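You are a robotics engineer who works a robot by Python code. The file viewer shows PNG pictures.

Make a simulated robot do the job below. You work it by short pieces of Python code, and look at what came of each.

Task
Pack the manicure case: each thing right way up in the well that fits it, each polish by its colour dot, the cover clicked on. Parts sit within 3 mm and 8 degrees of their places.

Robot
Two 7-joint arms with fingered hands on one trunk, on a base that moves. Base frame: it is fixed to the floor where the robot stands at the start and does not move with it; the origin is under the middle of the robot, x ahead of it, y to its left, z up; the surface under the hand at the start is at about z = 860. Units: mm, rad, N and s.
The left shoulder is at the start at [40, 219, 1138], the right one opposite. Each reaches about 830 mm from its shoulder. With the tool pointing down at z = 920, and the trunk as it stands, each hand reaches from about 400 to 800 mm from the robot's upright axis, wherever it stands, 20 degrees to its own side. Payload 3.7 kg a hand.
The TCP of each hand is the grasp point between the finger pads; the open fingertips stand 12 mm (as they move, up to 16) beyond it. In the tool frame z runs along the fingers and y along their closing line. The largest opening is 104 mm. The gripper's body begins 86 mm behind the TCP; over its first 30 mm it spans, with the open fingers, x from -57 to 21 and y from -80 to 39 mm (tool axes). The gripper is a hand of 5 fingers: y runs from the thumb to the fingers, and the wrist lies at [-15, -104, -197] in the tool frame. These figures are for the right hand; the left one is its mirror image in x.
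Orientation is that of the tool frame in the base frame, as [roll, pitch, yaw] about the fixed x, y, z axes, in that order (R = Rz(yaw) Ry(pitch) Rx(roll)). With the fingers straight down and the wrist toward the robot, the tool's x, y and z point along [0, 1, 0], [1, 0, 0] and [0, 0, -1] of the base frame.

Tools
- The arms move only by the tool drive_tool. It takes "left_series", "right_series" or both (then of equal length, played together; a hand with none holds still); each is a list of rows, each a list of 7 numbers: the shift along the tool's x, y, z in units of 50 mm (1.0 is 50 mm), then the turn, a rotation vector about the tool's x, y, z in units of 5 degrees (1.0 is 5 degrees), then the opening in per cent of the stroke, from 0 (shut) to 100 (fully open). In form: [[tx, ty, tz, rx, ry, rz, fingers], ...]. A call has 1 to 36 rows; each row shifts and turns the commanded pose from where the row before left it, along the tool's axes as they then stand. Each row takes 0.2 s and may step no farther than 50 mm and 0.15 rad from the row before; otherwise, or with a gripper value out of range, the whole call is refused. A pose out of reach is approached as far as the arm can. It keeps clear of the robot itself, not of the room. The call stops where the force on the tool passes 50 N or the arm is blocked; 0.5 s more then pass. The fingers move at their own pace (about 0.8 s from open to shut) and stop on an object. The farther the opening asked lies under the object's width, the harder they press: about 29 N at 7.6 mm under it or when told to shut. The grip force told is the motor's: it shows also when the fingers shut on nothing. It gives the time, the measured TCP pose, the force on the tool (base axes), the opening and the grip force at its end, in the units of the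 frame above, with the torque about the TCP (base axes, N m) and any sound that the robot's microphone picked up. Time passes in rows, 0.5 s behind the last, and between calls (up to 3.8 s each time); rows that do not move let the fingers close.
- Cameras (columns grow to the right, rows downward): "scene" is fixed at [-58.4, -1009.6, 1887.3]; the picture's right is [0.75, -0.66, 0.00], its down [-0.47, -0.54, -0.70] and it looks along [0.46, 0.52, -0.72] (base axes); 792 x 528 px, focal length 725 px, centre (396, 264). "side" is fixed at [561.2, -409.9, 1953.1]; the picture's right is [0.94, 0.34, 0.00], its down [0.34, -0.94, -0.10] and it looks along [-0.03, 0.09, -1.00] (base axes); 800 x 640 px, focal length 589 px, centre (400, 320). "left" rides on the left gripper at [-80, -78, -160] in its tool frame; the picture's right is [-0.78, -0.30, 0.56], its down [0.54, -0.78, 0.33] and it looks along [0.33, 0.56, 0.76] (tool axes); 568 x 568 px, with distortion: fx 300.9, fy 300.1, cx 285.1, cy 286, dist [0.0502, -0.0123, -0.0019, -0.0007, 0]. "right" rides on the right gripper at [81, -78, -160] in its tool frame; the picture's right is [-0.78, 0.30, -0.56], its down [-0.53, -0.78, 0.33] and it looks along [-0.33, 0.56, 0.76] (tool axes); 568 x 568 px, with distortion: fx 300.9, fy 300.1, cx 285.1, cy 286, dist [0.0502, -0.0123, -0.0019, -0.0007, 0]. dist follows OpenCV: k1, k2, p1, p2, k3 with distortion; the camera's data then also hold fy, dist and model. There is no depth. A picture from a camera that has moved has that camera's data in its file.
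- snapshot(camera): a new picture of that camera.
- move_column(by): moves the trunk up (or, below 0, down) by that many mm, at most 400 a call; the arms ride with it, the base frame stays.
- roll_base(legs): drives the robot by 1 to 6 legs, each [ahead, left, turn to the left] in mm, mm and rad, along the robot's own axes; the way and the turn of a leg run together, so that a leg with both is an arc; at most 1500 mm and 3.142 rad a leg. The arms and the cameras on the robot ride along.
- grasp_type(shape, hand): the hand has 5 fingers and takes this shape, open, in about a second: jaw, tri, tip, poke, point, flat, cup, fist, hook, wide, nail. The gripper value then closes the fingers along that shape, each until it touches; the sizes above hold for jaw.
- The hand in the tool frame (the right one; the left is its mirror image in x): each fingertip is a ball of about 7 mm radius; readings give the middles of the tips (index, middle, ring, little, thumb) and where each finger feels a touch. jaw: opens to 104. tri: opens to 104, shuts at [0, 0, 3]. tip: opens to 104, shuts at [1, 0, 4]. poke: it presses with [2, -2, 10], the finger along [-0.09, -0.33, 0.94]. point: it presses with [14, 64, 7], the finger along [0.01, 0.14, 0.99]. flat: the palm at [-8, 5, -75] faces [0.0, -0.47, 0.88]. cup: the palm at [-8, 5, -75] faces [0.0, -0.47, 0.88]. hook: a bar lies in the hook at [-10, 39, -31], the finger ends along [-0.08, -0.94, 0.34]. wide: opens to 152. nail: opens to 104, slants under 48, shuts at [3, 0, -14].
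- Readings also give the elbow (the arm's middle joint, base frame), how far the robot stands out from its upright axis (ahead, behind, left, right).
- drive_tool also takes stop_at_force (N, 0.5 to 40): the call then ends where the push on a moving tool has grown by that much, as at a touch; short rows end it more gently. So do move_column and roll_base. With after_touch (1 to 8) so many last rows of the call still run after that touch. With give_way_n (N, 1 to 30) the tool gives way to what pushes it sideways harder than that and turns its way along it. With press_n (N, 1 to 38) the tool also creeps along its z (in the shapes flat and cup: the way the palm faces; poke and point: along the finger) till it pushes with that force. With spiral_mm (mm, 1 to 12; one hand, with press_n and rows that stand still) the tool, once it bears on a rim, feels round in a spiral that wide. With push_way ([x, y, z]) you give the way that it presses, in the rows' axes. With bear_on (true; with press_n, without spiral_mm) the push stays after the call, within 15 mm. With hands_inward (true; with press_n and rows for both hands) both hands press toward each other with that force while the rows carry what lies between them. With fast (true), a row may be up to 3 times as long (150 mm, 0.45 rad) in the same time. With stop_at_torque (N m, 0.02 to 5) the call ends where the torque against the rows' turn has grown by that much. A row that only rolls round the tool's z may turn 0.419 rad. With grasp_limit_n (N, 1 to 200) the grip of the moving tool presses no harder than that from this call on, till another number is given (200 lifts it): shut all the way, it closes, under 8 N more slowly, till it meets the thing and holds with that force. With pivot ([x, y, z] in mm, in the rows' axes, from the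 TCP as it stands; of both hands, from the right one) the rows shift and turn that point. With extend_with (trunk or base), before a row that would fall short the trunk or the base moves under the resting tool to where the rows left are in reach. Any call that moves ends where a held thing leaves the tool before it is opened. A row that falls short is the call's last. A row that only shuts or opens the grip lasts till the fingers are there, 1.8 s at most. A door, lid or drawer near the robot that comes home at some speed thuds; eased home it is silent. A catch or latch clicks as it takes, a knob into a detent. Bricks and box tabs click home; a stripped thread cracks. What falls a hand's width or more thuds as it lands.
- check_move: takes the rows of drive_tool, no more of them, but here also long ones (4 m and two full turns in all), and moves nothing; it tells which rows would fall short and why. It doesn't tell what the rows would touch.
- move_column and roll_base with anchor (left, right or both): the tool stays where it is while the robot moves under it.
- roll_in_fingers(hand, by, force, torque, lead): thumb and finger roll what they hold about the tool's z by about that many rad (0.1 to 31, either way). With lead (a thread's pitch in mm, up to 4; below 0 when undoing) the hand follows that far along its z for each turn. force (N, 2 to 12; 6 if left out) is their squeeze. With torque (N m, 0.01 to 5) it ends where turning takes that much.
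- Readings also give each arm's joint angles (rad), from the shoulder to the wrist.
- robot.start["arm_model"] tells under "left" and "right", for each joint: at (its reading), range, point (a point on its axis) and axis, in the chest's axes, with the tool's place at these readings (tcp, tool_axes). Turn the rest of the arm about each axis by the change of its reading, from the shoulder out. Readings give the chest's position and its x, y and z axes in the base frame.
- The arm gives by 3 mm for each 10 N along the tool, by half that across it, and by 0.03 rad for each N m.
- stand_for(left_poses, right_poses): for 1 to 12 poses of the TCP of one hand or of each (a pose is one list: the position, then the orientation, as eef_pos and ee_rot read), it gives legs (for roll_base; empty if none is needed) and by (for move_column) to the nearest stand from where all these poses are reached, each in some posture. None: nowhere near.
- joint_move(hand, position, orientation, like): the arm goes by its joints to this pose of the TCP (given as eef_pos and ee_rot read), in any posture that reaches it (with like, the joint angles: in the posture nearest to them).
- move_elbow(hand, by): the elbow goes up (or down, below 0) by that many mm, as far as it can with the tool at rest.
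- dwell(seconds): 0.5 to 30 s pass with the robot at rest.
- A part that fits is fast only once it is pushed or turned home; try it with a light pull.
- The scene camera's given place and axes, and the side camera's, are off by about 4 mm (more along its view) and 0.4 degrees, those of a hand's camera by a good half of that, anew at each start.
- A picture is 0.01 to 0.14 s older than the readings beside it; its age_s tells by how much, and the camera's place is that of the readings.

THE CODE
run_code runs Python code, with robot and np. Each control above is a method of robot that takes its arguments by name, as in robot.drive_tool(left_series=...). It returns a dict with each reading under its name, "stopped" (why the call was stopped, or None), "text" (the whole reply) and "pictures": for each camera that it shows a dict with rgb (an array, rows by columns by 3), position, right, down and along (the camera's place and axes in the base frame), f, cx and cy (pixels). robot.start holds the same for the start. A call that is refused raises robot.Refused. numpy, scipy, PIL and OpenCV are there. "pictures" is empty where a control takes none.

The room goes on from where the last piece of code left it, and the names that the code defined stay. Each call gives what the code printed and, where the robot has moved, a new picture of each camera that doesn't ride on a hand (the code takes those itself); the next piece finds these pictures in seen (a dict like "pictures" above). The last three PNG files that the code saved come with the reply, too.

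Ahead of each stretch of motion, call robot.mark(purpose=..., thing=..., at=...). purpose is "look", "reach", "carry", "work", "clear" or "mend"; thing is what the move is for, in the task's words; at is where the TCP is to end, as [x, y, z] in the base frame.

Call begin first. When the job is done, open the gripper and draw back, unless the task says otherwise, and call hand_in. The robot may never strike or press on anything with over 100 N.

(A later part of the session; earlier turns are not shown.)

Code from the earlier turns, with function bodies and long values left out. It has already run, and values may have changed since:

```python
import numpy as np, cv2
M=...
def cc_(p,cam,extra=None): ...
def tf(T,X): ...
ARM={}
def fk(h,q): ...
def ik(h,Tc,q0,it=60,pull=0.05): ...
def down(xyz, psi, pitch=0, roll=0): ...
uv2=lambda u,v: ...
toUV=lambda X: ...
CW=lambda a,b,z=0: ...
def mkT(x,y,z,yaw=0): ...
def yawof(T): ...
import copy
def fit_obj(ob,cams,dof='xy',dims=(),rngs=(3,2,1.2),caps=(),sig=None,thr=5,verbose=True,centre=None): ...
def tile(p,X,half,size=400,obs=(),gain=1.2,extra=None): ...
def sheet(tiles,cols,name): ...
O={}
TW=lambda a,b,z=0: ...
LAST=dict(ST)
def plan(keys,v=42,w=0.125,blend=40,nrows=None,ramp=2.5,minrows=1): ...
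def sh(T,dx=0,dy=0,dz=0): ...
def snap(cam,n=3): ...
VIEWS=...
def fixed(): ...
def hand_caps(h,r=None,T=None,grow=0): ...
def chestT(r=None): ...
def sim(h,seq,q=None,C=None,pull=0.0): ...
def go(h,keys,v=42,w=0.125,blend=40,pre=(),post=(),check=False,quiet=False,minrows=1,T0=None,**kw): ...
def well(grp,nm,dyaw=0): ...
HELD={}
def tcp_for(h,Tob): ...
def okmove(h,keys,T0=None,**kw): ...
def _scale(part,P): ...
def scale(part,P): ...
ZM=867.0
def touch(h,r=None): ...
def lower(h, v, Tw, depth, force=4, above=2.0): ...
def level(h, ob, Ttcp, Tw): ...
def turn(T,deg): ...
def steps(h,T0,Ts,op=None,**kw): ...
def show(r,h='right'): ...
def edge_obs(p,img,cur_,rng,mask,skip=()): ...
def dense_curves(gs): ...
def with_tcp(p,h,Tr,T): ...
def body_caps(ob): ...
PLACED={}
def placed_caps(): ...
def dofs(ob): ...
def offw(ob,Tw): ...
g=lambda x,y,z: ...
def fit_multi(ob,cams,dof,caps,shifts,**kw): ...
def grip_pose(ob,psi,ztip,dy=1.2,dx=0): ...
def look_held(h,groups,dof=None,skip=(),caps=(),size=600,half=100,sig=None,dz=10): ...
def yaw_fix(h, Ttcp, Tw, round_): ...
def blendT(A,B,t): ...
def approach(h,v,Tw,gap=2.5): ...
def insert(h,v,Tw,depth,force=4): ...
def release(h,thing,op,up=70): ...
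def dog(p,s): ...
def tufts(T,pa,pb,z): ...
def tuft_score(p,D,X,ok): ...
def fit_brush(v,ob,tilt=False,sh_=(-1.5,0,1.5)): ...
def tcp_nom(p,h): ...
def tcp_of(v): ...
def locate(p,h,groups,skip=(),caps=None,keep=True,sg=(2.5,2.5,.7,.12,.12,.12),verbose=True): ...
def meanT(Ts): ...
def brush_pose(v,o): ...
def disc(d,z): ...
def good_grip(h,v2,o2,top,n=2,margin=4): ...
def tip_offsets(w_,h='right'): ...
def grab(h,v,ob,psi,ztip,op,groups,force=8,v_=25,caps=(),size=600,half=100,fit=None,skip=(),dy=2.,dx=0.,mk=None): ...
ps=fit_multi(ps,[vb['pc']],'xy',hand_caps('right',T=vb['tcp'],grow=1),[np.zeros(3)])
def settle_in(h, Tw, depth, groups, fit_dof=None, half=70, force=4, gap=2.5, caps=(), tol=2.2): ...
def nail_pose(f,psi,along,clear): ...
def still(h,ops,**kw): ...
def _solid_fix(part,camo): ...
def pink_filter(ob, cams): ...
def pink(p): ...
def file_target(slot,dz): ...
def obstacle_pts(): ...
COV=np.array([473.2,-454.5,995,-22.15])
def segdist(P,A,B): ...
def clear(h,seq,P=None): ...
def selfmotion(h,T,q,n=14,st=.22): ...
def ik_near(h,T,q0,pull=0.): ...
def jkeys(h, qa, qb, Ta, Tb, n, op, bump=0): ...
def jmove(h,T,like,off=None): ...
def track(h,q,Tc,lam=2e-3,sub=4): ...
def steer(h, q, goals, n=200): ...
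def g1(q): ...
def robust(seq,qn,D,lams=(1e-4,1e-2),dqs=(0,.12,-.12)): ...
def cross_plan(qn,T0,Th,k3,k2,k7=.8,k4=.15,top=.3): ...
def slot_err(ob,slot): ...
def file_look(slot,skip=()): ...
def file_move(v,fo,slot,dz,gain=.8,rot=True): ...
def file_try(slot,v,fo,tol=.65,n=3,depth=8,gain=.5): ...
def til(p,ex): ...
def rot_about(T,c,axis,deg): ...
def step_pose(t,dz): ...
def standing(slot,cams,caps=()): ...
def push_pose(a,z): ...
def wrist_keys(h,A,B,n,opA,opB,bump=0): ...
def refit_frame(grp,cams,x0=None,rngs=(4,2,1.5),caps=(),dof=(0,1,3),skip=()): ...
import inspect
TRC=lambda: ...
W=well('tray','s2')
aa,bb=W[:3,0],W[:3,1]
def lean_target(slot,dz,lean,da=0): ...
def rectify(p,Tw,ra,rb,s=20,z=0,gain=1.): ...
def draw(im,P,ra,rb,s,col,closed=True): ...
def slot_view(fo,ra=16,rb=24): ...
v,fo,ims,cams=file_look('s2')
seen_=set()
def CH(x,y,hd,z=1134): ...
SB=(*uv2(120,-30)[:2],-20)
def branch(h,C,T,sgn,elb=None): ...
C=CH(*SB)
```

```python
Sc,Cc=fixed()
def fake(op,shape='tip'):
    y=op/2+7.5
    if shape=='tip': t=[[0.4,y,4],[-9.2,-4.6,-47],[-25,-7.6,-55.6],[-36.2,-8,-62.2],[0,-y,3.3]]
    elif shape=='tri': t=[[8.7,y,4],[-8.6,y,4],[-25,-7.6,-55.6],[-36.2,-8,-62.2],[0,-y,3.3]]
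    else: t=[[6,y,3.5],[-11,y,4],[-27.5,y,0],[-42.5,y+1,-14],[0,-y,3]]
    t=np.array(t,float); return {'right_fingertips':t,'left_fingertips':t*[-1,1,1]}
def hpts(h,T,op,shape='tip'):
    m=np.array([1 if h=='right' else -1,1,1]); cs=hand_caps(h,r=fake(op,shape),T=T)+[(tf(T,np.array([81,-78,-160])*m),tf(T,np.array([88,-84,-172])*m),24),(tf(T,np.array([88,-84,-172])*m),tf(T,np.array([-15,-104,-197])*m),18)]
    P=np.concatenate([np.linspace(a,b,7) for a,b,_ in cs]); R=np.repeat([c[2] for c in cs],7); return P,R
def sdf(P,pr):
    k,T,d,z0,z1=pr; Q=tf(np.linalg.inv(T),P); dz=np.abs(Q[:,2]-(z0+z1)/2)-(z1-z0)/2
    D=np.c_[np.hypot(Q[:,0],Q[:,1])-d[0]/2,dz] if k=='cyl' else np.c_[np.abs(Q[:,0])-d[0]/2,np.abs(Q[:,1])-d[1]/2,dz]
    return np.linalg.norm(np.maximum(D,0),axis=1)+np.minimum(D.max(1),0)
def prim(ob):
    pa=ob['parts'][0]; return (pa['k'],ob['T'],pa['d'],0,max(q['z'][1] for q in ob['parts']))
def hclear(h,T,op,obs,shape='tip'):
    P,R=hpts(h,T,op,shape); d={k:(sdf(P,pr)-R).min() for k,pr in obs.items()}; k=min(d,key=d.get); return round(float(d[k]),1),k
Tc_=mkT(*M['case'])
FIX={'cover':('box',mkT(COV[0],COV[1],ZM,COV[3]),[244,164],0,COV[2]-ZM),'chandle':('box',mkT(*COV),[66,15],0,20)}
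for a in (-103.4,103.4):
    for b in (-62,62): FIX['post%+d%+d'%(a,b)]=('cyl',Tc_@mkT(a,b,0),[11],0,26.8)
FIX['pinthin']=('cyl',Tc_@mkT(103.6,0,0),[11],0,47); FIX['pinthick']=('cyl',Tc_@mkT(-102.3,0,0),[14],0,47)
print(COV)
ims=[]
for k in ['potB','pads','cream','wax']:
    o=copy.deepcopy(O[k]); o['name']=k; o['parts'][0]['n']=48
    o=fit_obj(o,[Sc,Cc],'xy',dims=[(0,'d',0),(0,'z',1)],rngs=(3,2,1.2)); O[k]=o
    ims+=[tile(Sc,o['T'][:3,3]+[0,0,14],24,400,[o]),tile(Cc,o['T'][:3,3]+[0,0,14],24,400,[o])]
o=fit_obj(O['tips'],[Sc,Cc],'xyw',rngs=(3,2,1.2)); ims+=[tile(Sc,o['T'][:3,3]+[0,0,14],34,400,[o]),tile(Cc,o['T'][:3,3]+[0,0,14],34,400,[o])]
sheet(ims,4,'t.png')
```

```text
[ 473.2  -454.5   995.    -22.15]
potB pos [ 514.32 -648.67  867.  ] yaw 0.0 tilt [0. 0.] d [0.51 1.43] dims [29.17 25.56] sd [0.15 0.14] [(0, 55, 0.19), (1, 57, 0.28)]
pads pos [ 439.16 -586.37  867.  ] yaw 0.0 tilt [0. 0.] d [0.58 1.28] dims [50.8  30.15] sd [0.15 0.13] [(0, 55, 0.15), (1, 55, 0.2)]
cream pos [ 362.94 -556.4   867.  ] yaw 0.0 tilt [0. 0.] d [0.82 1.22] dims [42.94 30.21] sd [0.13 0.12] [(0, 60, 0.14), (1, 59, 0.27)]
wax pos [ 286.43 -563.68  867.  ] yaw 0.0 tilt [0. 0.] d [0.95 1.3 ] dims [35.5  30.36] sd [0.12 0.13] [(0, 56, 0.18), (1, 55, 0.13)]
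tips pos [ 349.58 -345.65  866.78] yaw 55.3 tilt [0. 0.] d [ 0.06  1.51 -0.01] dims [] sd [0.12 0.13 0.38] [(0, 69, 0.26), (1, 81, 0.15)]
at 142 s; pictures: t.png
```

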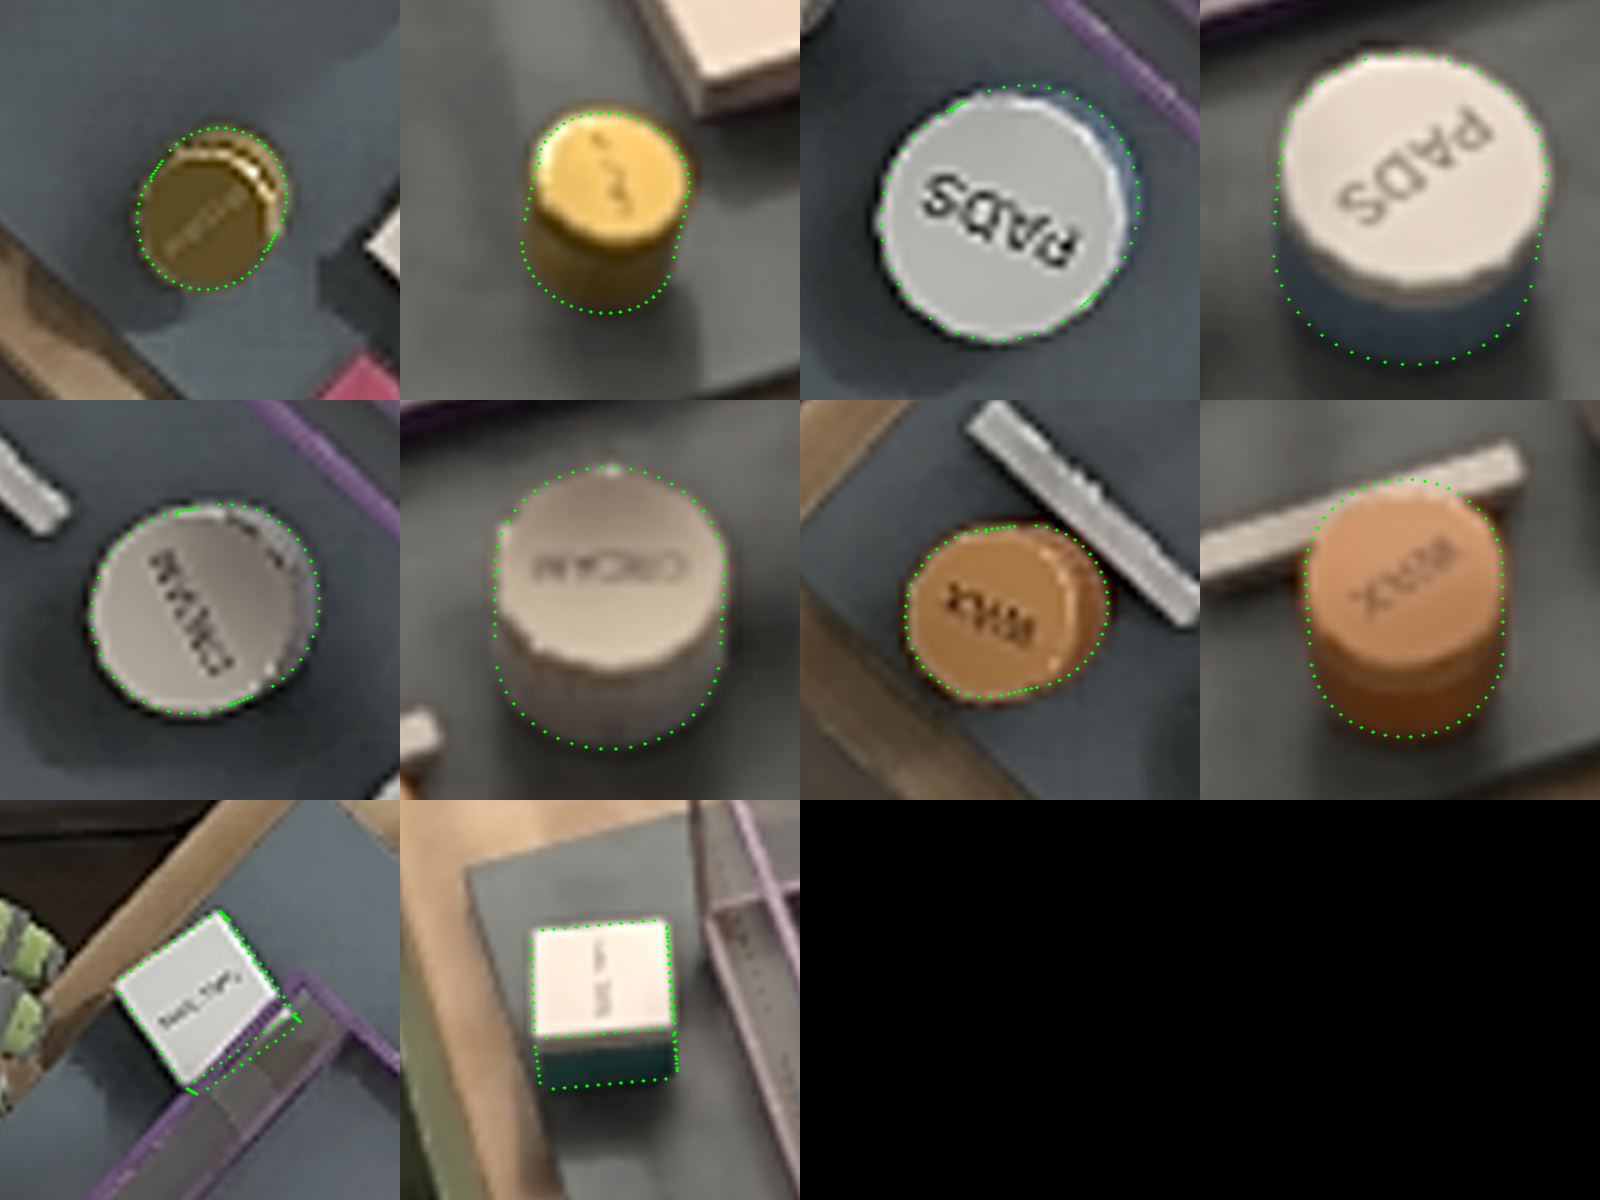

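```python
DIM={'potB':(29.5,23.8),'pads':(51.,28.5),'cream':(43.,28.5),'wax':(36.3,28.5)}
for k,(d,hh) in DIM.items():
    O[k]['parts']=[dict(k='cyl',d=[d],z=[0,hh],r=[1.2],inner=0,rb=0,n=56)]; O[k].pop('obs',None)
O['tips']['T'][:2,3]=[349.6,-345.7]; O['tips']['T'][2,3]=ZM
WELL={'potB':'p2','pads':'pads','cream':'cream','wax':'wax','tips':'tips'}
def seated(k): return dict(O[k],T=sh(well('case',WELL[k]),dz=-11))
base={**FIX,**{k:prim(o_) for k,o_ in PLACED.items()}}
order=['potB','pads','cream','wax','tips']
def scan(order):
    for i,k in enumerate(order):
        d=O[k]['parts'][0]['d'][0]; zt=15.5 if k=='potB' else 17
        obs={**base,**{j:prim(seated(j)) for j in order[:i]}}
        print(k,'place',[(ps_,*hclear('right',grip_pose(dict(T=sh(well('case',WELL[k]),dz=-8)),ps_,zt,.5),d+9,obs)) for ps_ in range(-40,101,10)])
        obs={**base,**{j:prim(O[j]) for j in order[i+1:]},'tray':('box',mkT(*M['tray']),[225,141],-19,0)}
        print(k,'pick ',[(ps_,*hclear('right',grip_pose(O[k],ps_,zt,.5),d+16,obs)) for ps_ in range(-50,61,10)])
scan(['potB','pads','cream','wax'])
print(); scan(['pads','wax','cream','potB'])
```

```text
potB place [(-40, -5.0, 'brush'), (-30, -5.0, 'brush'), (-20, -4.9, 'brush'), (-10, -1.5, 'brush'), (0, 0.5, 'buf'), (10, 0.8, 'buf'), (20, 2.1, 'potA'), (30, -3.3, 'potA'), (40, -7.8, 'potA'), (50, -9.2, 'potA'), (60, -10.7, 'potA'), (70, -9.5, 'potA'), (80, -7.6, 'potA'), (90, -2.4, 'potA'), (100, 2.4, 'potA')]
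potB pick  [(-50, 27.0, 'cover'), (-40, 27.0, 'cover'), (-30, 27.0, 'cover'), (-20, 27.2, 'cover'), (-10, 30.6, 'cover'), (0, 26.1, 'tray'), (10, 20.7, 'tray'), (20, 16.1, 'tray'), (30, 13.5, 'tray'), (40, 13.8, 'tray'), (50, 16.8, 'tray'), (60, 20.4, 'cover')]
pads place [(-40, -12.0, 'buf'), (-30, -12.0, 'buf'), (-20, -12.0, 'buf'), (-10, -10.8, 'buf'), (0, -8.1, 'buf'), (10, -4.9, 'buf'), (20, -0.1, 'pum'), (30, 2.9, 'potA'), (40, -3.4, 'potA'), (50, -9.0, 'potA'), (60, -11.5, 'potA'), (70, -11.4, 'potA'), (80, -6.7, 'potA'), (90, -6.0, 'pinthin'), (100, -3.6, 'pinthin')]
pads pick  [(-50, 11.4, 'cover'), (-40, 15.1, 'cream'), (-30, 11.6, 'cream'), (-20, 10.5, 'cream'), (-10, 11.9, 'cream'), (0, 15.6, 'cream'), (10, 8.3, 'cover'), (20, 1.2, 'cover'), (30, -4.8, 'cover'), (40, -9.2, 'cover'), (50, -12.1, 'cover'), (60, -13.3, 'cover')]
cream place [(-40, -7.7, 'brush'), (-30, -8.3, 'brush'), (-20, -7.9, 'brush'), (-10, -6.5, 'brush'), (0, -4.1, 'brush'), (10, -0.8, 'brush'), (20, 2.1, 'potB'), (30, -4.1, 'potB'), (40, -9.0, 'potB'), (50, -12.3, 'potB'), (60, -14.2, 'pinthick'), (70, -10.8, 'potB'), (80, -5.5, 'potB'), (90, 0.4, 'potB'), (100, 5.3, 'brush')]
cream pick  [(-50, 12.3, 'cover'), (-40, 18.7, 'cover'), (-30, 25.1, 'wax'), (-20, 19.5, 'wax'), (-10, 15.1, 'wax'), (0, 12.5, 'wax'), (10, 10.1, 'cover'), (20, 3.1, 'cover'), (30, -2.6, 'cover'), (40, -7.0, 'cover'), (50, -9.8, 'cover'), (60, -10.9, 'cover')]
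wax place [(-40, -11.0, 'cream'), (-30, -11.0, 'cream'), (-20, -11.0, 'cream'), (-10, -6.6, 'cream'), (0, -1.6, 'pinthick'), (10, 2.6, 'pinthick'), (20, 3.0, 'post-103+62'), (30, -2.4, 'post-103+62'), (40, -5.8, 'post-103+62'), (50, -4.5, 'post-103+62'), (60, 0.3, 'post-103+62'), (70, 6.0, 'post-103+62'), (80, 12.0, 'post-103+62'), (90, 14.0, 'cream'), (100, 8.8, 'cream')]
wax pick  [(-50, 42.3, 'cover'), (-40, 54.8, 'cover'), (-30, 66.1, 'cover'), (-20, 64.7, 'cover'), (-10, 60.9, 'cover'), (0, 54.2, 'cover'), (10, 46.4, 'cover'), (20, 39.6, 'cover'), (30, 34.0, 'cover'), (40, 29.8, 'cover'), (50, 27.2, 'cover'), (60, 27.0, 'cover')]

pads place [(-40, -12.0, 'buf'), (-30, -12.0, 'buf'), (-20, -12.0, 'buf'), (-10, -10.8, 'buf'), (0, -8.1, 'buf'), (10, -4.9, 'buf'), (20, -0.1, 'pum'), (30, 2.9, 'potA'), (40, -3.4, 'potA'), (50, -9.0, 'potA'), (60, -11.5, 'potA'), (70, -11.4, 'potA'), (80, -6.7, 'potA'), (90, -6.0, 'pinthin'), (100, -3.6, 'pinthin')]
pads pick  [(-50, 11.4, 'cover'), (-40, 15.1, 'cream'), (-30, 11.6, 'cream'), (-20, 10.5, 'cream'), (-10, 11.9, 'cream'), (0, 15.6, 'cream'), (10, 8.3, 'cover'), (20, 1.2, 'cover'), (30, -4.8, 'cover'), (40, -9.2, 'cover'), (50, -12.1, 'cover'), (60, -13.3, 'cover')]
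wax place [(-40, 12.1, 'pinthick'), (-30, 8.8, 'pinthick'), (-20, 3.8, 'pinthick'), (-10, -1.2, 'pinthick'), (0, -1.6, 'pinthick'), (10, 2.6, 'pinthick'), (20, 3.0, 'post-103+62'), (30, -2.4, 'post-103+62'), (40, -5.8, 'post-103+62'), (50, -4.5, 'post-103+62'), (60, 0.3, 'post-103+62'), (70, 6.0, 'post-103+62'), (80, 12.0, 'post-103+62'), (90, 14.4, 'pinthick'), (100, 9.6, 'pinthick')]
wax pick  [(-50, 31.3, 'cream'), (-40, 23.9, 'cream'), (-30, 17.0, 'cream'), (-20, 11.1, 'cream'), (-10, 7.0, 'cream'), (0, 5.3, 'cream'), (10, 6.3, 'cream'), (20, 9.7, 'cream'), (30, 15.2, 'cream'), (40, 19.0, 'cream'), (50, 17.7, 'cream'), (60, 15.5, 'cream')]
cream place [(-40, -8.4, 'wax'), (-30, -9.9, 'wax'), (-20, -8.3, 'wax'), (-10, -6.5, 'brush'), (0, -4.1, 'brush'), (10, -0.8, 'brush'), (20, 3.0, 'brush'), (30, 1.4, 'pinthick'), (40, -4.4, 'pinthick'), (50, -10.6, 'pinthick'), (60, -14.2, 'pinthick'), (70, -9.5, 'pinthick'), (80, -3.4, 'pinthick'), (90, 2.9, 'pinthick'), (100, 5.3, 'brush')]
cream pick  [(-50, 12.3, 'cover'), (-40, 18.7, 'cover'), (-30, 25.7, 'cover'), (-20, 29.1, 'cover'), (-10, 25.3, 'cover'), (0, 18.1, 'cover'), (10, 10.1, 'cover'), (20, 3.1, 'cover'), (30, -2.6, 'cover'), (40, -7.0, 'cover'), (50, -9.8, 'cover'), (60, -10.9, 'cover')]
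potB place [(-40, -5.0, 'brush'), (-30, -5.0, 'brush'), (-20, -4.9, 'brush'), (-10, -1.5, 'brush'), (0, 0.5, 'buf'), (10, 0.8, 'buf'), (20, -3.0, 'cream'), (30, -7.9, 'cream'), (40, -11.5, 'cream'), (50, -13.2, 'cream'), (60, -13.5, 'cream'), (70, -13.2, 'cream'), (80, -10.0, 'cream'), (90, -6.3, 'cream'), (100, -1.4, 'cream')]
potB pick  [(-50, 27.0, 'cover'), (-40, 27.0, 'cover'), (-30, 27.0, 'cover'), (-20, 27.2, 'cover'), (-10, 30.6, 'cover'), (0, 26.1, 'tray'), (10, 20.7, 'tray'), (20, 16.1, 'tray'), (30, 13.5, 'tray'), (40, 13.8, 'tray'), (50, 16.8, 'tray'), (60, 20.4, 'cover')]
at 142 s; pictures: none, as the robot has not moved
```

```python
def tilt_pose(ob,psi,roll,ztip,dy=.5,h='right'):
    T=down([0,0,0],psi,0,roll); c=ob['T'][:3,3]+[0,0,ztip]; T[:3,3]=c-T[:3,:3]@[0,-dy,3.6]; return T
T=tilt_pose(O['tips'],55.3,30,16); print(T.round(2))
T=tilt_pose(O['tips'],55.3,-30,16); print(T.round(2))
obs={**base,'mat':('box',mkT(*M['mat2']),[561,329],-7,0)}
for ro in (-20,-25,-30,-35,-40):
    print(ro,'pick',hclear('right',tilt_pose(O['tips'],55.3,ro,16.5),56,obs),hclear('right',tilt_pose(O['tips'],55.3,ro,16.5),56,{'c':FIX['cover']}),hclear('right',tilt_pose(O['tips'],55.3,ro,16),56,{'c':FIX['cover']},'tri'),
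      'place',hclear('right',tilt_pose(dict(T=sh(well('case','tips'),dz=-8)),-28.4,ro,16.5),49,{**base,**{j:prim(seated(j)) for j in order[:4]}}),
      hclear('right',tilt_pose(dict(T=sh(well('case','tips'),dz=-8)),61.6,ro,16.5),49,{**base,**{j:prim(seated(j)) for j in order[:4]}}),
      'first',hclear('right',tilt_pose(dict(T=sh(well('case','tips'),dz=-8)),-28.4,ro,16.5),49,base),hclear('right',tilt_pose(dict(T=sh(well('case','tips'),dz=-8)),61.6,ro,16.5),49,base))
for su,sv,hd in ((120,-30,-20),(50,-30,-20),(30,-60,-15),(50,-60,-15),(50,0,-20)):
    C=CH(*uv2(su,sv)[:2],hd); print(su,sv,hd)
    for nm,T in (('potB',down((514,-650,885),-5)),('pads',down((438,-588,890),-8)),('wax',down((285,-565,890),-20)),('p2',down(CW(-24,-6,15),15)),('padsW',down(CW(62,-5,15),27)),('waxW',down(CW(-64,47,15),-35)),('tips',tilt_pose(O['tips'],55.3,-33,16)),('tipsW',tilt_pose(dict(T=well('case','tips')),-28.4,-33,16)),('tray',down((669,-538,915),-23))):
        b=branch('right',C,T,-1); print('   ',nm,None if b is None else (round(float(b[0]),2),b[1].round(2),b[2].round()))
```

```text
[[  -0.71    0.57   -0.41  351.36]
 [   0.49    0.82    0.28 -346.31]
 [   0.5     0.     -0.87  886.12]
 [   0.      0.      0.      1.  ]]
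[[  -0.71    0.57    0.41  348.4 ]
 [   0.49    0.82   -0.28 -344.26]
 [  -0.5     0.     -0.87  886.12]
 [   0.      0.      0.      1.  ]]
-20 pick (-6.6, 'cover') (-6.6, 'c') (-6.6, 'c') place (-1.0, 'potA') (-6.9, 'pum') first (-1.0, 'potA') (-6.9, 'pum')
-25 pick (-2.6, 'cover') (-2.6, 'c') (-2.6, 'c') place (-1.8, 'potA') (-6.9, 'pum') first (-1.8, 'potA') (-6.9, 'pum')
-30 pick (1.6, 'cover') (1.6, 'c') (1.6, 'c') place (-2.6, 'potA') (-7.2, 'pum') first (-2.6, 'potA') (-7.2, 'pum')
-35 pick (5.9, 'cover') (5.9, 'c') (5.9, 'c') place (-3.5, 'potA') (-7.6, 'pum') first (-3.5, 'potA') (-7.6, 'pum')
-40 pick (7.7, 'mat') (10.3, 'c') (10.3, 'c') place (-4.3, 'potA') (-8.0, 'pum') first (-4.3, 'potA') (-8.0, 'pum')
120 -30 -20
    potB (1.05, array([ 1.17,  1.06, -1.13,  1.32,  1.4 , -0.96, -0.06]), array([ 121., -597., 1077.]))
    pads (0.69, array([ 1.11,  1.33, -1.19,  1.83,  1.25, -0.91,  0.34]), array([  40., -606., 1101.]))
    wax (0.2, array([ 1.09,  1.85, -1.37,  2.31,  1.06, -0.75,  0.72]), array([ -99., -562., 1171.]))
    p2 (0.69, array([ 1.18,  0.39, -1.25,  1.82,  0.84, -1.32,  0.72]), array([ 291., -484., 1028.]))
    padsW (0.55, array([ 1.21,  0.15, -1.25,  1.55,  0.9 , -1.23,  0.49]), array([ 333., -420., 1030.]))
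    waxW (0.02, array([ 1.2 ,  0.26, -1.36,  2.01,  0.62, -1.99,  1.71]), array([ 315., -450., 1025.]))
    tips None
    tipsW (0.02, array([ 1.57, -0.24, -1.77,  1.4 ,  1.02, -1.99,  1.51]), array([ 380., -307., 1130.]))
    tray (0.85, array([ 1.32,  0.51, -1.13,  1.03,  0.91, -1.16,  0.53]), array([ 276., -518., 1074.]))
50 -30 -20
    potB (0.83, array([ 1.15,  0.73, -0.79,  0.87,  1.22, -1.1 , -0.32]), array([ 144., -533., 1049.]))
    pads (0.99, array([ 1.16,  1.12, -1.15,  1.53,  1.28, -0.97,  0.19]), array([  39., -574., 1081.]))
    wax (0.41, array([ 1.07,  1.62, -1.26,  2.1 ,  1.11, -0.85,  0.67]), array([-106., -565., 1140.]))
    p2 (0.72, array([ 1.22,  0.32, -1.21,  1.52,  0.91, -1.21,  0.52]), array([ 243., -440., 1036.]))
    padsW (0.47, array([ 1.26,  0.07, -1.21,  1.21,  1.  , -1.13,  0.24]), array([ 283., -371., 1044.]))
    waxW (0.16, array([ 1.18,  0.25, -1.27,  1.78,  0.56, -1.85,  1.5 ]), array([ 251., -419., 1022.]))
    tips (0.09, array([ 0.87,  1.22, -1.13,  2.42,  0.8 , -0.86, -0.2 ]), array([  -7., -573., 1060.]))
    tipsW (0.03, array([ 1.37, -0.24, -1.52,  1.12,  0.61, -1.98,  1.15]), array([ 310., -276., 1076.]))
    tray None
30 -60 -15
    potB (0.9, array([ 1.12,  0.81, -0.79,  0.93,  1.2 , -1.09, -0.23]), array([ 135., -554., 1048.]))
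    pads (0.95, array([ 1.15,  1.17, -1.16,  1.56,  1.24, -0.96,  0.29]), array([  39., -596., 1086.]))
    wax (0.36, array([ 1.08,  1.66, -1.28,  2.15,  1.04, -0.87,  0.79]), array([-102., -592., 1145.]))
    p2 (0.73, array([ 1.23,  0.33, -1.2 ,  1.46,  0.9 , -1.21,  0.54]), array([ 246., -444., 1040.]))
    padsW (0.47, array([ 1.27,  0.07, -1.19,  1.12,  1.  , -1.11,  0.24]), array([ 281., -370., 1049.]))
    waxW (0.16, array([ 1.19,  0.25, -1.25,  1.7 ,  0.56, -1.85,  1.52]), array([ 253., -421., 1025.]))
    tips (0.09, array([ 0.85,  1.2 , -1.12,  2.42,  0.73, -0.92, -0.09]), array([  14., -593., 1056.]))
    tipsW (0.06, array([ 1.37, -0.26, -1.49,  0.98,  0.57, -1.95,  1.11]), array([ 299., -267., 1077.]))
    tray None
50 -60 -15
    potB (1.03, array([ 1.21,  0.95, -1.11,  1.08,  1.38, -0.98, -0.12]), array([ 125., -583., 1074.]))
    pads (0.86, array([ 1.13,  1.23, -1.17,  1.66,  1.23, -0.95,  0.34]), array([  40., -607., 1091.]))
    wax (0.3, array([ 1.08,  1.72, -1.31,  2.22,  1.02, -0.85,  0.82]), array([-100., -594., 1154.]))
    p2 (0.76, array([ 1.22,  0.35, -1.21,  1.55,  0.87, -1.24,  0.6 ]), array([ 259., -458., 1037.]))
    padsW (0.51, array([ 1.26,  0.1 , -1.2 ,  1.23,  0.97, -1.14,  0.32]), array([ 295., -387., 1044.]))
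    waxW (0.11, array([ 1.18,  0.26, -1.26,  1.78,  0.56, -1.9 ,  1.56]), array([ 270., -430., 1022.]))
    tips (0.02, array([ 0.85,  1.23, -1.14,  2.49,  0.67, -0.93, -0.03]), array([  24., -603., 1060.]))
    tipsW (0.02, array([ 1.39, -0.24, -1.54,  1.08,  0.65, -1.99,  1.2 ]), array([ 318., -282., 1082.]))
    tray (0.44, array([ 1.39,  0.28, -0.87,  0.47,  0.76, -1.06,  0.26]), array([ 282., -445., 1091.]))
50 0 -20
    potB (0.72, array([ 1.18,  0.74, -0.78,  0.75,  1.26, -1.1 , -0.44]), array([ 158., -506., 1056.]))
    pads (1.05, array([ 1.16,  1.15, -1.15,  1.47,  1.35, -0.95,  0.09]), array([  42., -548., 1084.]))
    wax (0.48, array([ 1.07,  1.66, -1.27,  2.03,  1.2 , -0.79,  0.54]), array([-106., -533., 1146.]))
    p2 (0.8, array([ 1.21,  0.4 , -1.2 ,  1.58,  0.94, -1.2 ,  0.49]), array([ 238., -434., 1037.]))
    padsW (0.56, array([ 1.25,  0.16, -1.2 ,  1.3 ,  1.03, -1.14,  0.24]), array([ 282., -369., 1041.]))
    waxW (0.17, array([ 1.17,  0.34, -1.26,  1.85,  0.58, -1.83,  1.49]), array([ 246., -416., 1023.]))
    tips (0.1, array([ 0.87,  1.34, -1.15,  2.41,  0.89, -0.74, -0.28]), array([ -26., -548., 1084.]))
    tipsW (0.02, array([ 1.4 , -0.14, -1.56,  1.26,  0.67, -1.99,  1.2 ]), array([ 319., -282., 1082.]))
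    tray None
at 142 s; pictures: none, as the robot has not moved
```

```python
def branchL(h,C,T,sgn=-1):
    out=[]; Ci=np.linalg.inv(C)
    for q0 in ([1.1,1.7,-.6,1.9,1.6,-1.5,.6],[1.1,1.7,-1.2,1.5,1.6,-1.2,-1.5],[1.3,.6,-1.3,1.7,1.0,-1.3,.5]):
        q,e,Ps=ik(h,Ci@T,np.array(q0),70,0.03)
        if e<1.5 and np.sign(q[5])==sgn: out.append((np.minimum(q-ARM[h]['lo'],ARM[h]['hi']-q).min(),q,tf(C,Ps[3])))
    return max(out,key=lambda a:a[0]) if out else None
for ro in (15,20,25,30,35):
    Tp_=tilt_pose(O['tips'],-124.7,ro,16.5); Tw_=tilt_pose(dict(T=sh(well('case','tips'),dz=-8)),-28.4,ro,16.5)
    print(ro,'pick',hclear('left',Tp_,54,obs),'place first',hclear('left',Tw_,48,base),'last',hclear('left',Tw_,48,{**base,**{j:prim(seated(j)) for j in order[:4]}}),'cover',hclear('left',Tw_,48,{'c':FIX['cover']}),'cam uv',toUV(tf(Tp_,[-81,-78,-160])).round(),toUV(tf(Tw_,[-81,-78,-160])).round())
ro=27; Tp_=tilt_pose(O['tips'],-124.7,ro,16.5); Tw_=tilt_pose(dict(T=sh(well('case','tips'),dz=-8)),-28.4,ro,16.5)
for su,sv,hd in ((120,-30,-20),(100,-30,-20),(80,-30,-20),(80,-60,-20),(100,-60,-20),(100,-60,-30),(100,-90,-20)):
    C=CH(*uv2(su,sv)[:2],hd); print(su,sv,hd)
    for hh,nm,T in (('left','tips',Tp_),('left','tipsW',Tw_),('left','red',down((846,-62,925),-25)),('left','yellow',down((603,30,925),-25)),('right','wax',down((285,-565,890),-10)),('right','waxW',down(CW(-64,47,15),15)),('right','tray',down((669,-538,915),-23)),('right','trayW',down(CW(0,0,75),-28))):
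        b=branchL(hh,C,T); print('   ',nm,None if b is None else (round(float(b[0]),2),b[1].round(2),b[2].round()))
```

```text
15 pick (-1.8, 'cover') place first (4.3, 'potA') last (0.9, 'potB') cover (70.5, 'c') cam uv [353. -86.] [462. -72.]
20 pick (2.1, 'cover') place first (4.6, 'potA') last (0.1, 'potB') cover (56.1, 'c') cam uv [342. -84.] [461. -83.]
25 pick (6.1, 'cover') place first (4.7, 'potA') last (-0.7, 'potB') cover (43.7, 'c') cam uv [332. -82.] [460. -94.]
30 pick (7.7, 'mat') place first (4.7, 'potA') last (-1.6, 'potB') cover (34.5, 'c') cam uv [323. -80.] [ 459. -103.]
35 pick (7.7, 'mat') place first (4.7, 'potA') last (-2.5, 'potB') cover (28.6, 'c') cam uv [315. -78.] [ 458. -111.]
120 -30 -20
    tips (0.51, array([ 1.25,  0.11, -1.53,  1.98,  0.84, -1.06, -0.05]), array([ 500.,   31., 1035.]))
    tipsW (0.39, array([ 1.8 ,  0.17, -2.  ,  1.98,  1.  , -1.61,  1.58]), array([ 515.,   48., 1198.]))
    red (0.92, array([ 1.38,  0.55, -1.18,  0.96,  1.09, -1.09,  0.3 ]), array([ 523.,  169., 1088.]))
    yellow (0.28, array([ 0.99,  1.23, -0.95,  2.23,  0.97, -1.31,  0.87]), array([ 414.,  360., 1076.]))
    wax (0.26, array([ 1.02,  1.86, -1.32,  2.25,  1.27, -0.64,  0.39]), array([ -99., -561., 1178.]))
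    waxW (0.42, array([ 1.28,  0.56, -1.4 ,  2.09,  0.85, -1.29,  0.93]), array([ 263., -524., 1058.]))
    tray (0.88, array([ 1.36,  0.53, -1.21,  1.03,  0.96, -1.13,  0.56]), array([ 275., -521., 1083.]))
    trayW (0.5, array([ 1.77,  0.13, -1.74,  1.72,  1.11, -1.51,  1.77]), array([ 347., -418., 1196.]))
100 -30 -20
    tips (0.52, array([ 1.26,  0.12, -1.51,  1.93,  0.88, -1.02, -0.11]), array([ 483.,   41., 1037.]))
    tipsW (0.4, array([ 1.76,  0.19, -1.97,  1.92,  0.97, -1.61,  1.5 ]), array([ 500.,   61., 1186.]))
    red (0.74, array([ 1.4 ,  0.46, -1.17,  0.78,  1.11, -1.06,  0.2 ]), array([ 508.,  148., 1094.]))
    yellow (0.35, array([ 1.02,  1.18, -0.97,  2.16,  0.97, -1.31,  0.84]), array([ 407.,  356., 1071.]))
    wax (0.32, array([ 1.02,  1.8 , -1.29,  2.2 ,  1.28, -0.68,  0.39]), array([-103., -563., 1168.]))
    waxW (0.49, array([ 1.27,  0.55, -1.38,  2.02,  0.87, -1.27,  0.87]), array([ 247., -515., 1057.]))
    tray (0.83, array([ 1.36,  0.44, -1.13,  0.86,  0.93, -1.11,  0.45]), array([ 276., -494., 1082.]))
    trayW (0.5, array([ 1.74,  0.13, -1.71,  1.65,  1.08, -1.51,  1.69]), array([ 330., -412., 1185.]))
80 -30 -20
    tips (0.52, array([ 1.26,  0.12, -1.5 ,  1.86,  0.93, -0.99, -0.18]), array([ 466.,   50., 1040.]))
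    tipsW (0.4, array([ 1.72,  0.2 , -1.93,  1.85,  0.94, -1.6 ,  1.42]), array([ 484.,   71., 1173.]))
    red (0.49, array([ 1.43,  0.34, -1.08,  0.53,  1.08, -1.03,  0.05]), array([ 491.,  116., 1101.]))
    yellow (0.43, array([ 1.04,  1.12, -0.98,  2.08,  0.97, -1.31,  0.8 ]), array([ 399.,  352., 1067.]))
    wax (0.37, array([ 1.03,  1.73, -1.26,  2.14,  1.29, -0.72,  0.38]), array([-105., -564., 1157.]))
    waxW (0.57, array([ 1.27,  0.53, -1.36,  1.95,  0.9 , -1.24,  0.8 ]), array([ 231., -504., 1056.]))
    tray (0.61, array([ 1.39,  0.34, -1.11,  0.65,  0.95, -1.06,  0.34]), array([ 278., -463., 1091.]))
    trayW (0.51, array([ 1.7 ,  0.13, -1.67,  1.57,  1.05, -1.5 ,  1.62]), array([ 314., -403., 1174.]))
80 -60 -20
    tips (0.57, array([ 1.17,  0.21, -1.41,  1.94,  0.92, -1.06, -0.27]), array([ 453.,   52., 1014.]))
    tipsW (0.4, array([ 1.7 ,  0.3 , -1.92,  1.91,  0.89, -1.61,  1.39]), array([ 478.,   75., 1167.]))
    red (0.4, array([ 1.45,  0.34, -1.06,  0.43,  1.13, -1.01, -0.06]), array([ 480.,   89., 1107.]))
    yellow (0.46, array([ 1.  ,  1.19, -0.93,  2.05,  1.02, -1.25,  0.72]), array([ 373.,  340., 1072.]))
    wax (0.3, array([ 1.03,  1.68, -1.25,  2.21,  1.17, -0.78,  0.53]), array([-105., -598., 1149.]))
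    waxW (0.62, array([ 1.29,  0.44, -1.39,  1.89,  0.88, -1.26,  0.85]), array([ 241., -511., 1057.]))
    tray (0.61, array([ 1.35,  0.27, -0.95,  0.65,  0.78, -1.11,  0.36]), array([ 278., -471., 1080.]))
    trayW (0.44, array([ 1.67,  0.04, -1.64,  1.47,  1.03, -1.53,  1.6 ]), array([ 314., -404., 1165.]))
100 -60 -20
    tips (0.51, array([ 1.16,  0.2 , -1.42,  2.01,  0.87, -1.09, -0.2 ]), array([ 470.,   43., 1011.]))
    tipsW (0.39, array([ 1.74,  0.29, -1.96,  1.98,  0.92, -1.62,  1.47]), array([ 495.,   65., 1179.]))
    red (0.69, array([ 1.39,  0.48, -1.08,  0.72,  1.1 , -1.06,  0.1 ]), array([ 496.,  125., 1091.]))
    yellow (0.39, array([ 0.97,  1.25, -0.92,  2.12,  1.02, -1.24,  0.76]), array([ 379.,  344., 1079.]))
    wax (0.24, array([ 1.03,  1.75, -1.28,  2.27,  1.16, -0.74,  0.55]), array([-103., -598., 1160.]))
    waxW (0.55, array([ 1.3 ,  0.45, -1.41,  1.96,  0.86, -1.28,  0.91]), array([ 258., -521., 1058.]))
    tray (0.8, array([ 1.39,  0.4 , -1.21,  0.86,  0.94, -1.1 ,  0.53]), array([ 275., -511., 1088.]))
    trayW (0.44, array([ 1.71,  0.04, -1.68,  1.55,  1.07, -1.53,  1.68]), array([ 331., -413., 1177.]))
100 -60 -30
    tips (0.37, array([ 1.12,  0.37, -1.37,  2.14,  0.79, -1.16, -0.09]), array([ 500.,   25., 1005.]))
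    tipsW (0.34, array([ 1.78,  0.47, -2.02,  2.13,  0.94, -1.67,  1.58]), array([ 526.,   47., 1187.]))
    red (0.93, array([ 1.33,  0.84, -1.14,  1.04,  1.14, -1.08,  0.27]), array([ 518.,  162., 1089.]))
    yellow (0.27, array([ 0.88,  1.61, -0.94,  2.25,  1.07, -1.05,  0.88]), array([ 382.,  349., 1141.]))
    wax (0.35, array([ 0.88,  1.42, -1.  ,  2.16,  1.15, -0.93,  0.46]), array([-111., -599., 1102.]))
    waxW (0.65, array([ 1.3 ,  0.24, -1.42,  1.81,  0.89, -1.24,  0.79]), array([ 228., -502., 1056.]))
    tray (0.25, array([ 1.46, -0.06, -1.01,  0.29,  0.87, -0.98,  0.21]), array([ 285., -429., 1110.]))
    trayW (0.24, array([ 1.66, -0.16, -1.61,  1.38,  1.02, -1.5 ,  1.54]), array([ 298., -394., 1162.]))
100 -90 -20
    tips (0.43, array([ 1.13,  0.3 , -1.39,  2.08,  0.9 , -1.1 , -0.24]), array([ 461.,   46., 1007.]))
    tipsW (0.38, array([ 1.71,  0.4 , -1.93,  2.04,  0.86, -1.63,  1.41]), array([ 487.,   72., 1169.]))
    red (0.6, array([ 1.4 ,  0.49, -1.07,  0.64,  1.14, -1.05, -0.  ]), array([ 485.,  101., 1095.]))
    yellow (0.43, array([ 0.94,  1.32, -0.9 ,  2.08,  1.08, -1.17,  0.67]), array([ 353.,  330., 1088.]))
    wax (0.18, array([ 1.04,  1.68, -1.27,  2.33,  1.05, -0.82,  0.69]), array([ -98., -633., 1149.]))
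    waxW (0.61, array([ 1.31,  0.36, -1.43,  1.9 ,  0.84, -1.29,  0.94]), array([ 267., -526., 1061.]))
    tray (0.74, array([ 1.39,  0.34, -1.22,  0.84,  0.92, -1.12,  0.57]), array([ 275., -524., 1088.]))
    trayW (0.35, array([ 1.7 , -0.05, -1.66,  1.44,  1.06, -1.54,  1.66]), array([ 328., -412., 1173.]))
at 142 s; pictures: none, as the robot has not moved
```

```python
SB=(*uv2(100,-30)[:2],-20); CB=CH(*SB); CF=chestT()
h='right'; T0=v['tcp']
Tw1=sh(T0,*(-aa*22+[0,0,8])); Tw2=sh(T0,*(-aa*40+[0,0,60])); Tw3=sh(T0,*(-aa*35+[0,0,125]))
seq=plan([(T0,24),(Tw1,26),(Tw2,40),(Tw3,60)],v=40,blend=15); o=sim(h,seq); qa=o[-1][0]; print(len(seq),qa.round(2),o[-1][2].round(),o[-1][3].round())
Tend=mkT(*CF[:2,3],0,yawof(CF))@np.linalg.inv(mkT(*SB[:2],0,SB[2]))@down((514,-649,1045),-8); print(Tend.round(2))
qb,e=ik_near(h,Tend,[1.3,1.1,-1.3,1.3,1.4,-1.2,0.1]); print(qb.round(2),e)
P=obstacle_pts(); fl=np.array([TW(a,-42,60) for a in (-62,-86)])
for t in np.linspace(0,1,13):
    q=qa+(qb-qa)*t; T,Ps,As=fk(h,q); T=CF@T; E=tf(CF,Ps[3]); Wr=tf(CF,Ps[5]); pts,R=hpts(h,T,60)
    line=np.linalg.norm(np.cross(T[:3,3]-Tw3[:3,3],(Tend-Tw3)[:3,3]))/np.linalg.norm((Tend-Tw3)[:3,3])
    print('%.2f'%t,T[:3,3].round(),'z',T[:3,2].round(2),'low %.0f'%(pts[:,2]-R).min(),'off line %.0f'%line,'elb',E.round(),'wr',Wr.round(),'cover: hand %.0f fore %.0f'%((sdf(pts,FIX['cover'])-R).min(),segdist(P,Wr,E)-52))
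```

```text
7 [ 0.93  1.83 -1.56  1.21  0.83  0.96  2.51] [ 250. -716. 1172.] [ 495. -808. 1038.]
[[  -0.6     0.8     0.    753.49]
 [   0.8     0.6     0.   -338.37]
 [   0.      0.     -1.   1045.  ]
 [   0.      0.      0.      1.  ]]
[ 1.56  0.97 -1.17  1.19  1.43 -1.29 -0.02] 7.198839709987038e-06
0.00 [ 663. -662. 1057.] z [0.36 0.93 0.02] low 998 off line 0 elb [ 250. -716. 1172.] wr [ 495. -808. 1038.] cover: hand 111 fore 191
0.08 [ 707. -652. 1048.] z [ 0.46  0.88 -0.07] low 994 off line 41 elb [ 267. -712. 1157.] wr [ 524. -780. 1034.] cover: hand 129 fore 158
0.17 [ 747. -639. 1038.] z [ 0.55  0.82 -0.16] low 993 off line 77 elb [ 285. -706. 1144.] wr [ 553. -750. 1034.] cover: hand 132 fore 126
0.25 [ 782. -623. 1029.] z [ 0.61  0.74 -0.27] low 994 off line 107 elb [ 303. -698. 1134.] wr [ 580. -718. 1038.] cover: hand 114 fore 97
0.33 [ 810. -603. 1020.] z [ 0.64  0.67 -0.38] low 993 off line 130 elb [ 321. -688. 1125.] wr [ 604. -685. 1047.] cover: hand 94 fore 74
0.42 [ 831. -578. 1011.] z [ 0.63  0.59 -0.5 ] low 988 off line 146 elb [ 339. -676. 1119.] wr [ 626. -651. 1061.] cover: hand 86 fore 59
0.50 [ 845. -548. 1004.] z [ 0.58  0.53 -0.62] low 980 off line 152 elb [ 357. -663. 1115.] wr [ 645. -616. 1078.] cover: hand 92 fore 55
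0.58 [ 849. -514. 1000.] z [ 0.49  0.46 -0.74] low 976 off line 149 elb [ 375. -648. 1114.] wr [ 660. -581. 1098.] cover: hand 107 fore 60
0.67 [ 845. -477.  999.] z [ 0.39  0.39 -0.83] low 976 off line 135 elb [ 391. -632. 1115.] wr [ 672. -546. 1122.] cover: hand 124 fore 72
0.75 [ 833. -439. 1003.] z [ 0.27  0.32 -0.91] low 982 off line 113 elb [ 407. -615. 1118.] wr [ 680. -512. 1149.] cover: hand 141 fore 84
0.83 [ 812. -401. 1012.] z [ 0.15  0.23 -0.96] low 993 off line 81 elb [ 421. -597. 1123.] wr [ 684. -478. 1178.] cover: hand 143 fore 90
0.92 [ 785. -367. 1026.] z [ 0.06  0.12 -0.99] low 1011 off line 43 elb [ 434. -578. 1131.] wr [ 684. -445. 1210.] cover: hand 133 fore 92
1.00 [ 753. -338. 1045.] z [ 0.  0. -1.] low 1033 off line 0 elb [ 445. -558. 1141.] wr [ 679. -413. 1242.] cover: hand 125 fore 96
at 142 s; pictures: none, as the robot has not moved
```

```python
Tw0=sh(T0,*(-aa*1.0)); Tw3=sh(T0,*(-aa*35+[0,0,148]))
robot.mark(purpose='clear',thing='nail file',at=list(map(float,Tw3[:3,3])))
seq=[(T0,22),(T0,24),(sh(T0,*(-aa*5+[0,0,1])),24)]+plan([(sh(T0,*(-aa*5+[0,0,1])),24),(Tw1,26),(Tw2,40),(Tw3,70)],v=40,blend=15)
print([np.round(tf(np.linalg.inv(W),T[:3,3])).tolist() for T,_ in seq])
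r=steps(h,T0,[a for a,_ in seq],[b for _,b in seq]); HELD.pop(h,None)
S_=cc_(snap('side',10),'side'); C_=cc_(snap('scene',10),'scene')
fa=standing('s1',[S_,C_]); fb=standing('s2',[S_,C_])
sheet([tile(S_,TW(-74,-42,30),32,700,[fa,fb]),tile(C_,TW(-74,-42,30),32,700,[fa,fb])],2,'t.png'); print(LAST['right_joint angles'])
```

```text
[[5.0, -1.0, 47.0], [5.0, -1.0, 47.0], [0.0, -1.0, 48.0], [-6.0, -1.0, 50.0], [-20.0, -1.0, 65.0], [-31.0, -1.0, 97.0], [-33.0, -1.0, 133.0], [-31.0, -1.0, 166.0], [-30.0, -1.0, 187.0], [-30.0, -1.0, 195.0]]
t=144.7 right [ 661.89 -663.44 1079.74] psi -21.3 zax [20.83 53.37] F [-0.2, 0.7, -0.8] open 70.4 grip 0.1 elb [ 239. -719. 1180.] stop: None
fA pos [ 684.44 -610.66  910.63] yaw -42.7 tilt [-22.67 -52.62] d [1.46 0.53 0.57] dims [] sd [0.65 0.2  0.25] [(0, 34, 0.12), (1, 31, 0.21)]
  foot (a,b,z) [  0.03   0.08 -12.03] top [-0.3  -0.86 61.76] lean a,b (deg) [-0.26 -0.73] twist 0.0
fA pos [ 674.46 -629.83  910.4 ] yaw 90.9 tilt [-22.68 -52.39] d [ 1.55 -5.4  -0.08] dims [] sd [0.64 0.21 0.28] [(0, 34, 0.16), (1, 34, 0.41)]
  foot (a,b,z) [ -0.56  -0.25 -11.92] top [ 5.78  2.6  61.55] lean a,b (deg) [4.92 2.21] twist 0.1
[0.935, 1.881, -1.497, 1.248, 0.764, 0.916, 2.571]
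at 145 s; pictures: scene, side, t.png
```

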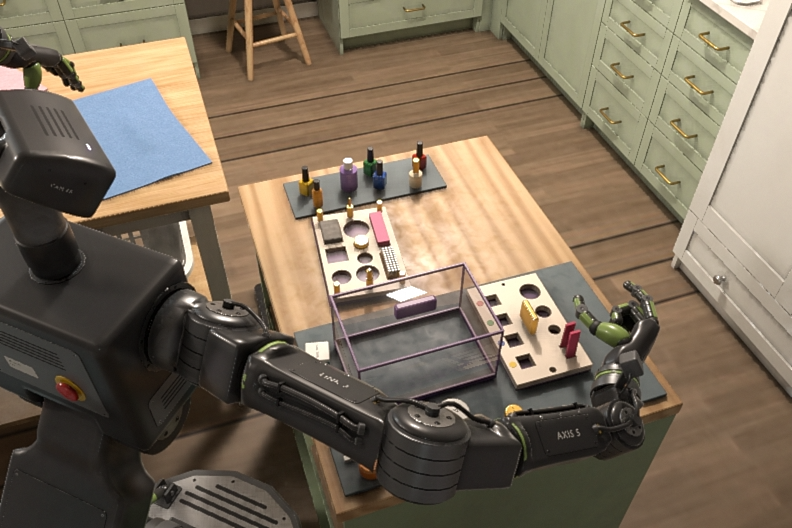

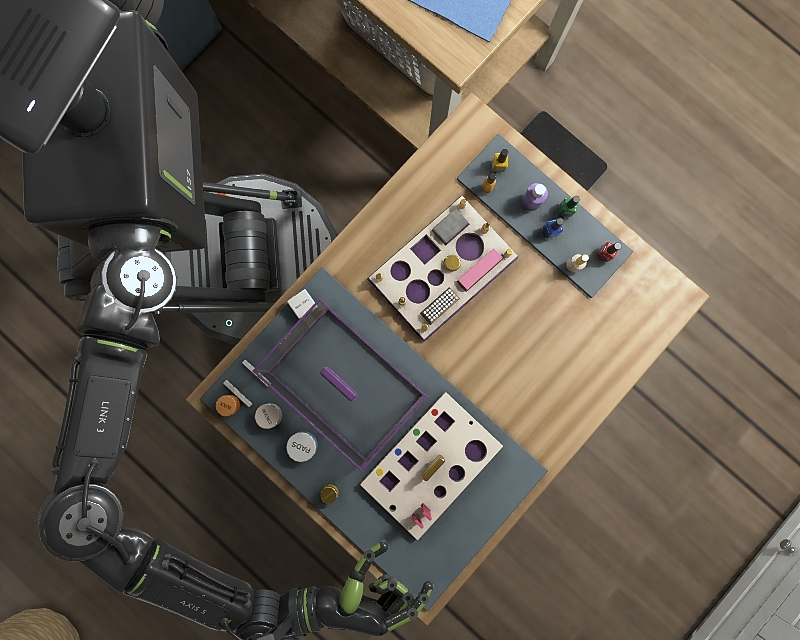

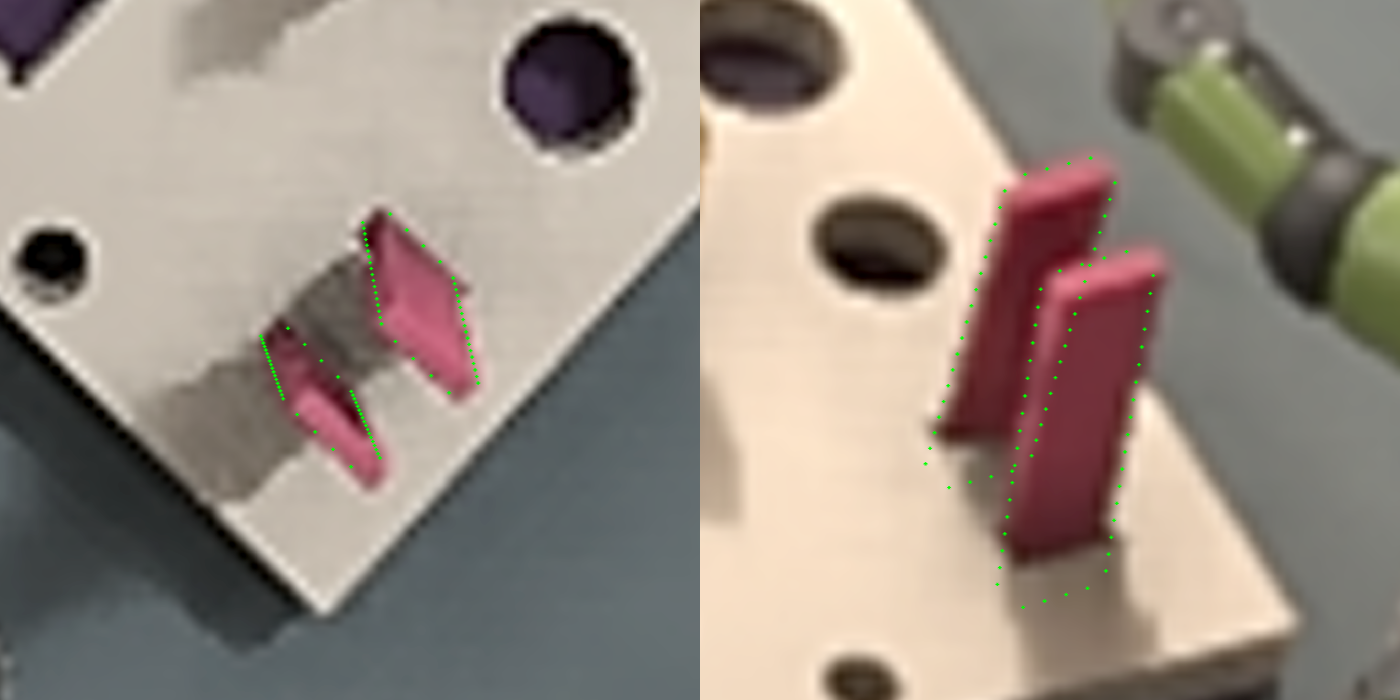

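```python
CF=chestT(); qa=np.array(LAST['right_joint angles'])
Tend=mkT(*CF[:2,3],0,yawof(CF))@np.linalg.inv(mkT(*SB[:2],0,SB[2]))@down((514,-649,1060),-8)
qb,e=ik_near(h,Tend,[1.4,1.1,-1.2,1.2,1.4,-1.2,0.1]); print(qb.round(2),e)
zs=[(CF@fk(h,qa+(qb-qa)*t)[0])[2,3] for t in np.linspace(0,1,13)]; print(np.round(zs))
robot.mark(purpose='reach',thing='glitter pot',at=list(map(float,Tend[:3,3])))
try:
    r=jmove(h,Tend,qb,off=np.zeros(3))
except robot.Refused as ex: print('refused',ex)
```

```text
[ 1.59  0.95 -1.14  1.16  1.42 -1.33 -0.03] 0.0001570201477494855
[1082. 1074. 1065. 1056. 1046. 1036. 1027. 1021. 1019. 1021. 1029. 1042. 1060.]
t=149.0 right [ 753.69 -338.54 1059.04] psi 37.0 zax [0.13 0.17] F [-0.4, 0.9, 0.6] open 70.7 grip 0.1 elb [ 447. -558. 1141.] stop: None
   q [1.536, 0.96, -1.075, 1.197, 1.379, -1.346, -0.017]
at 149 s; pictures: scene, side
```

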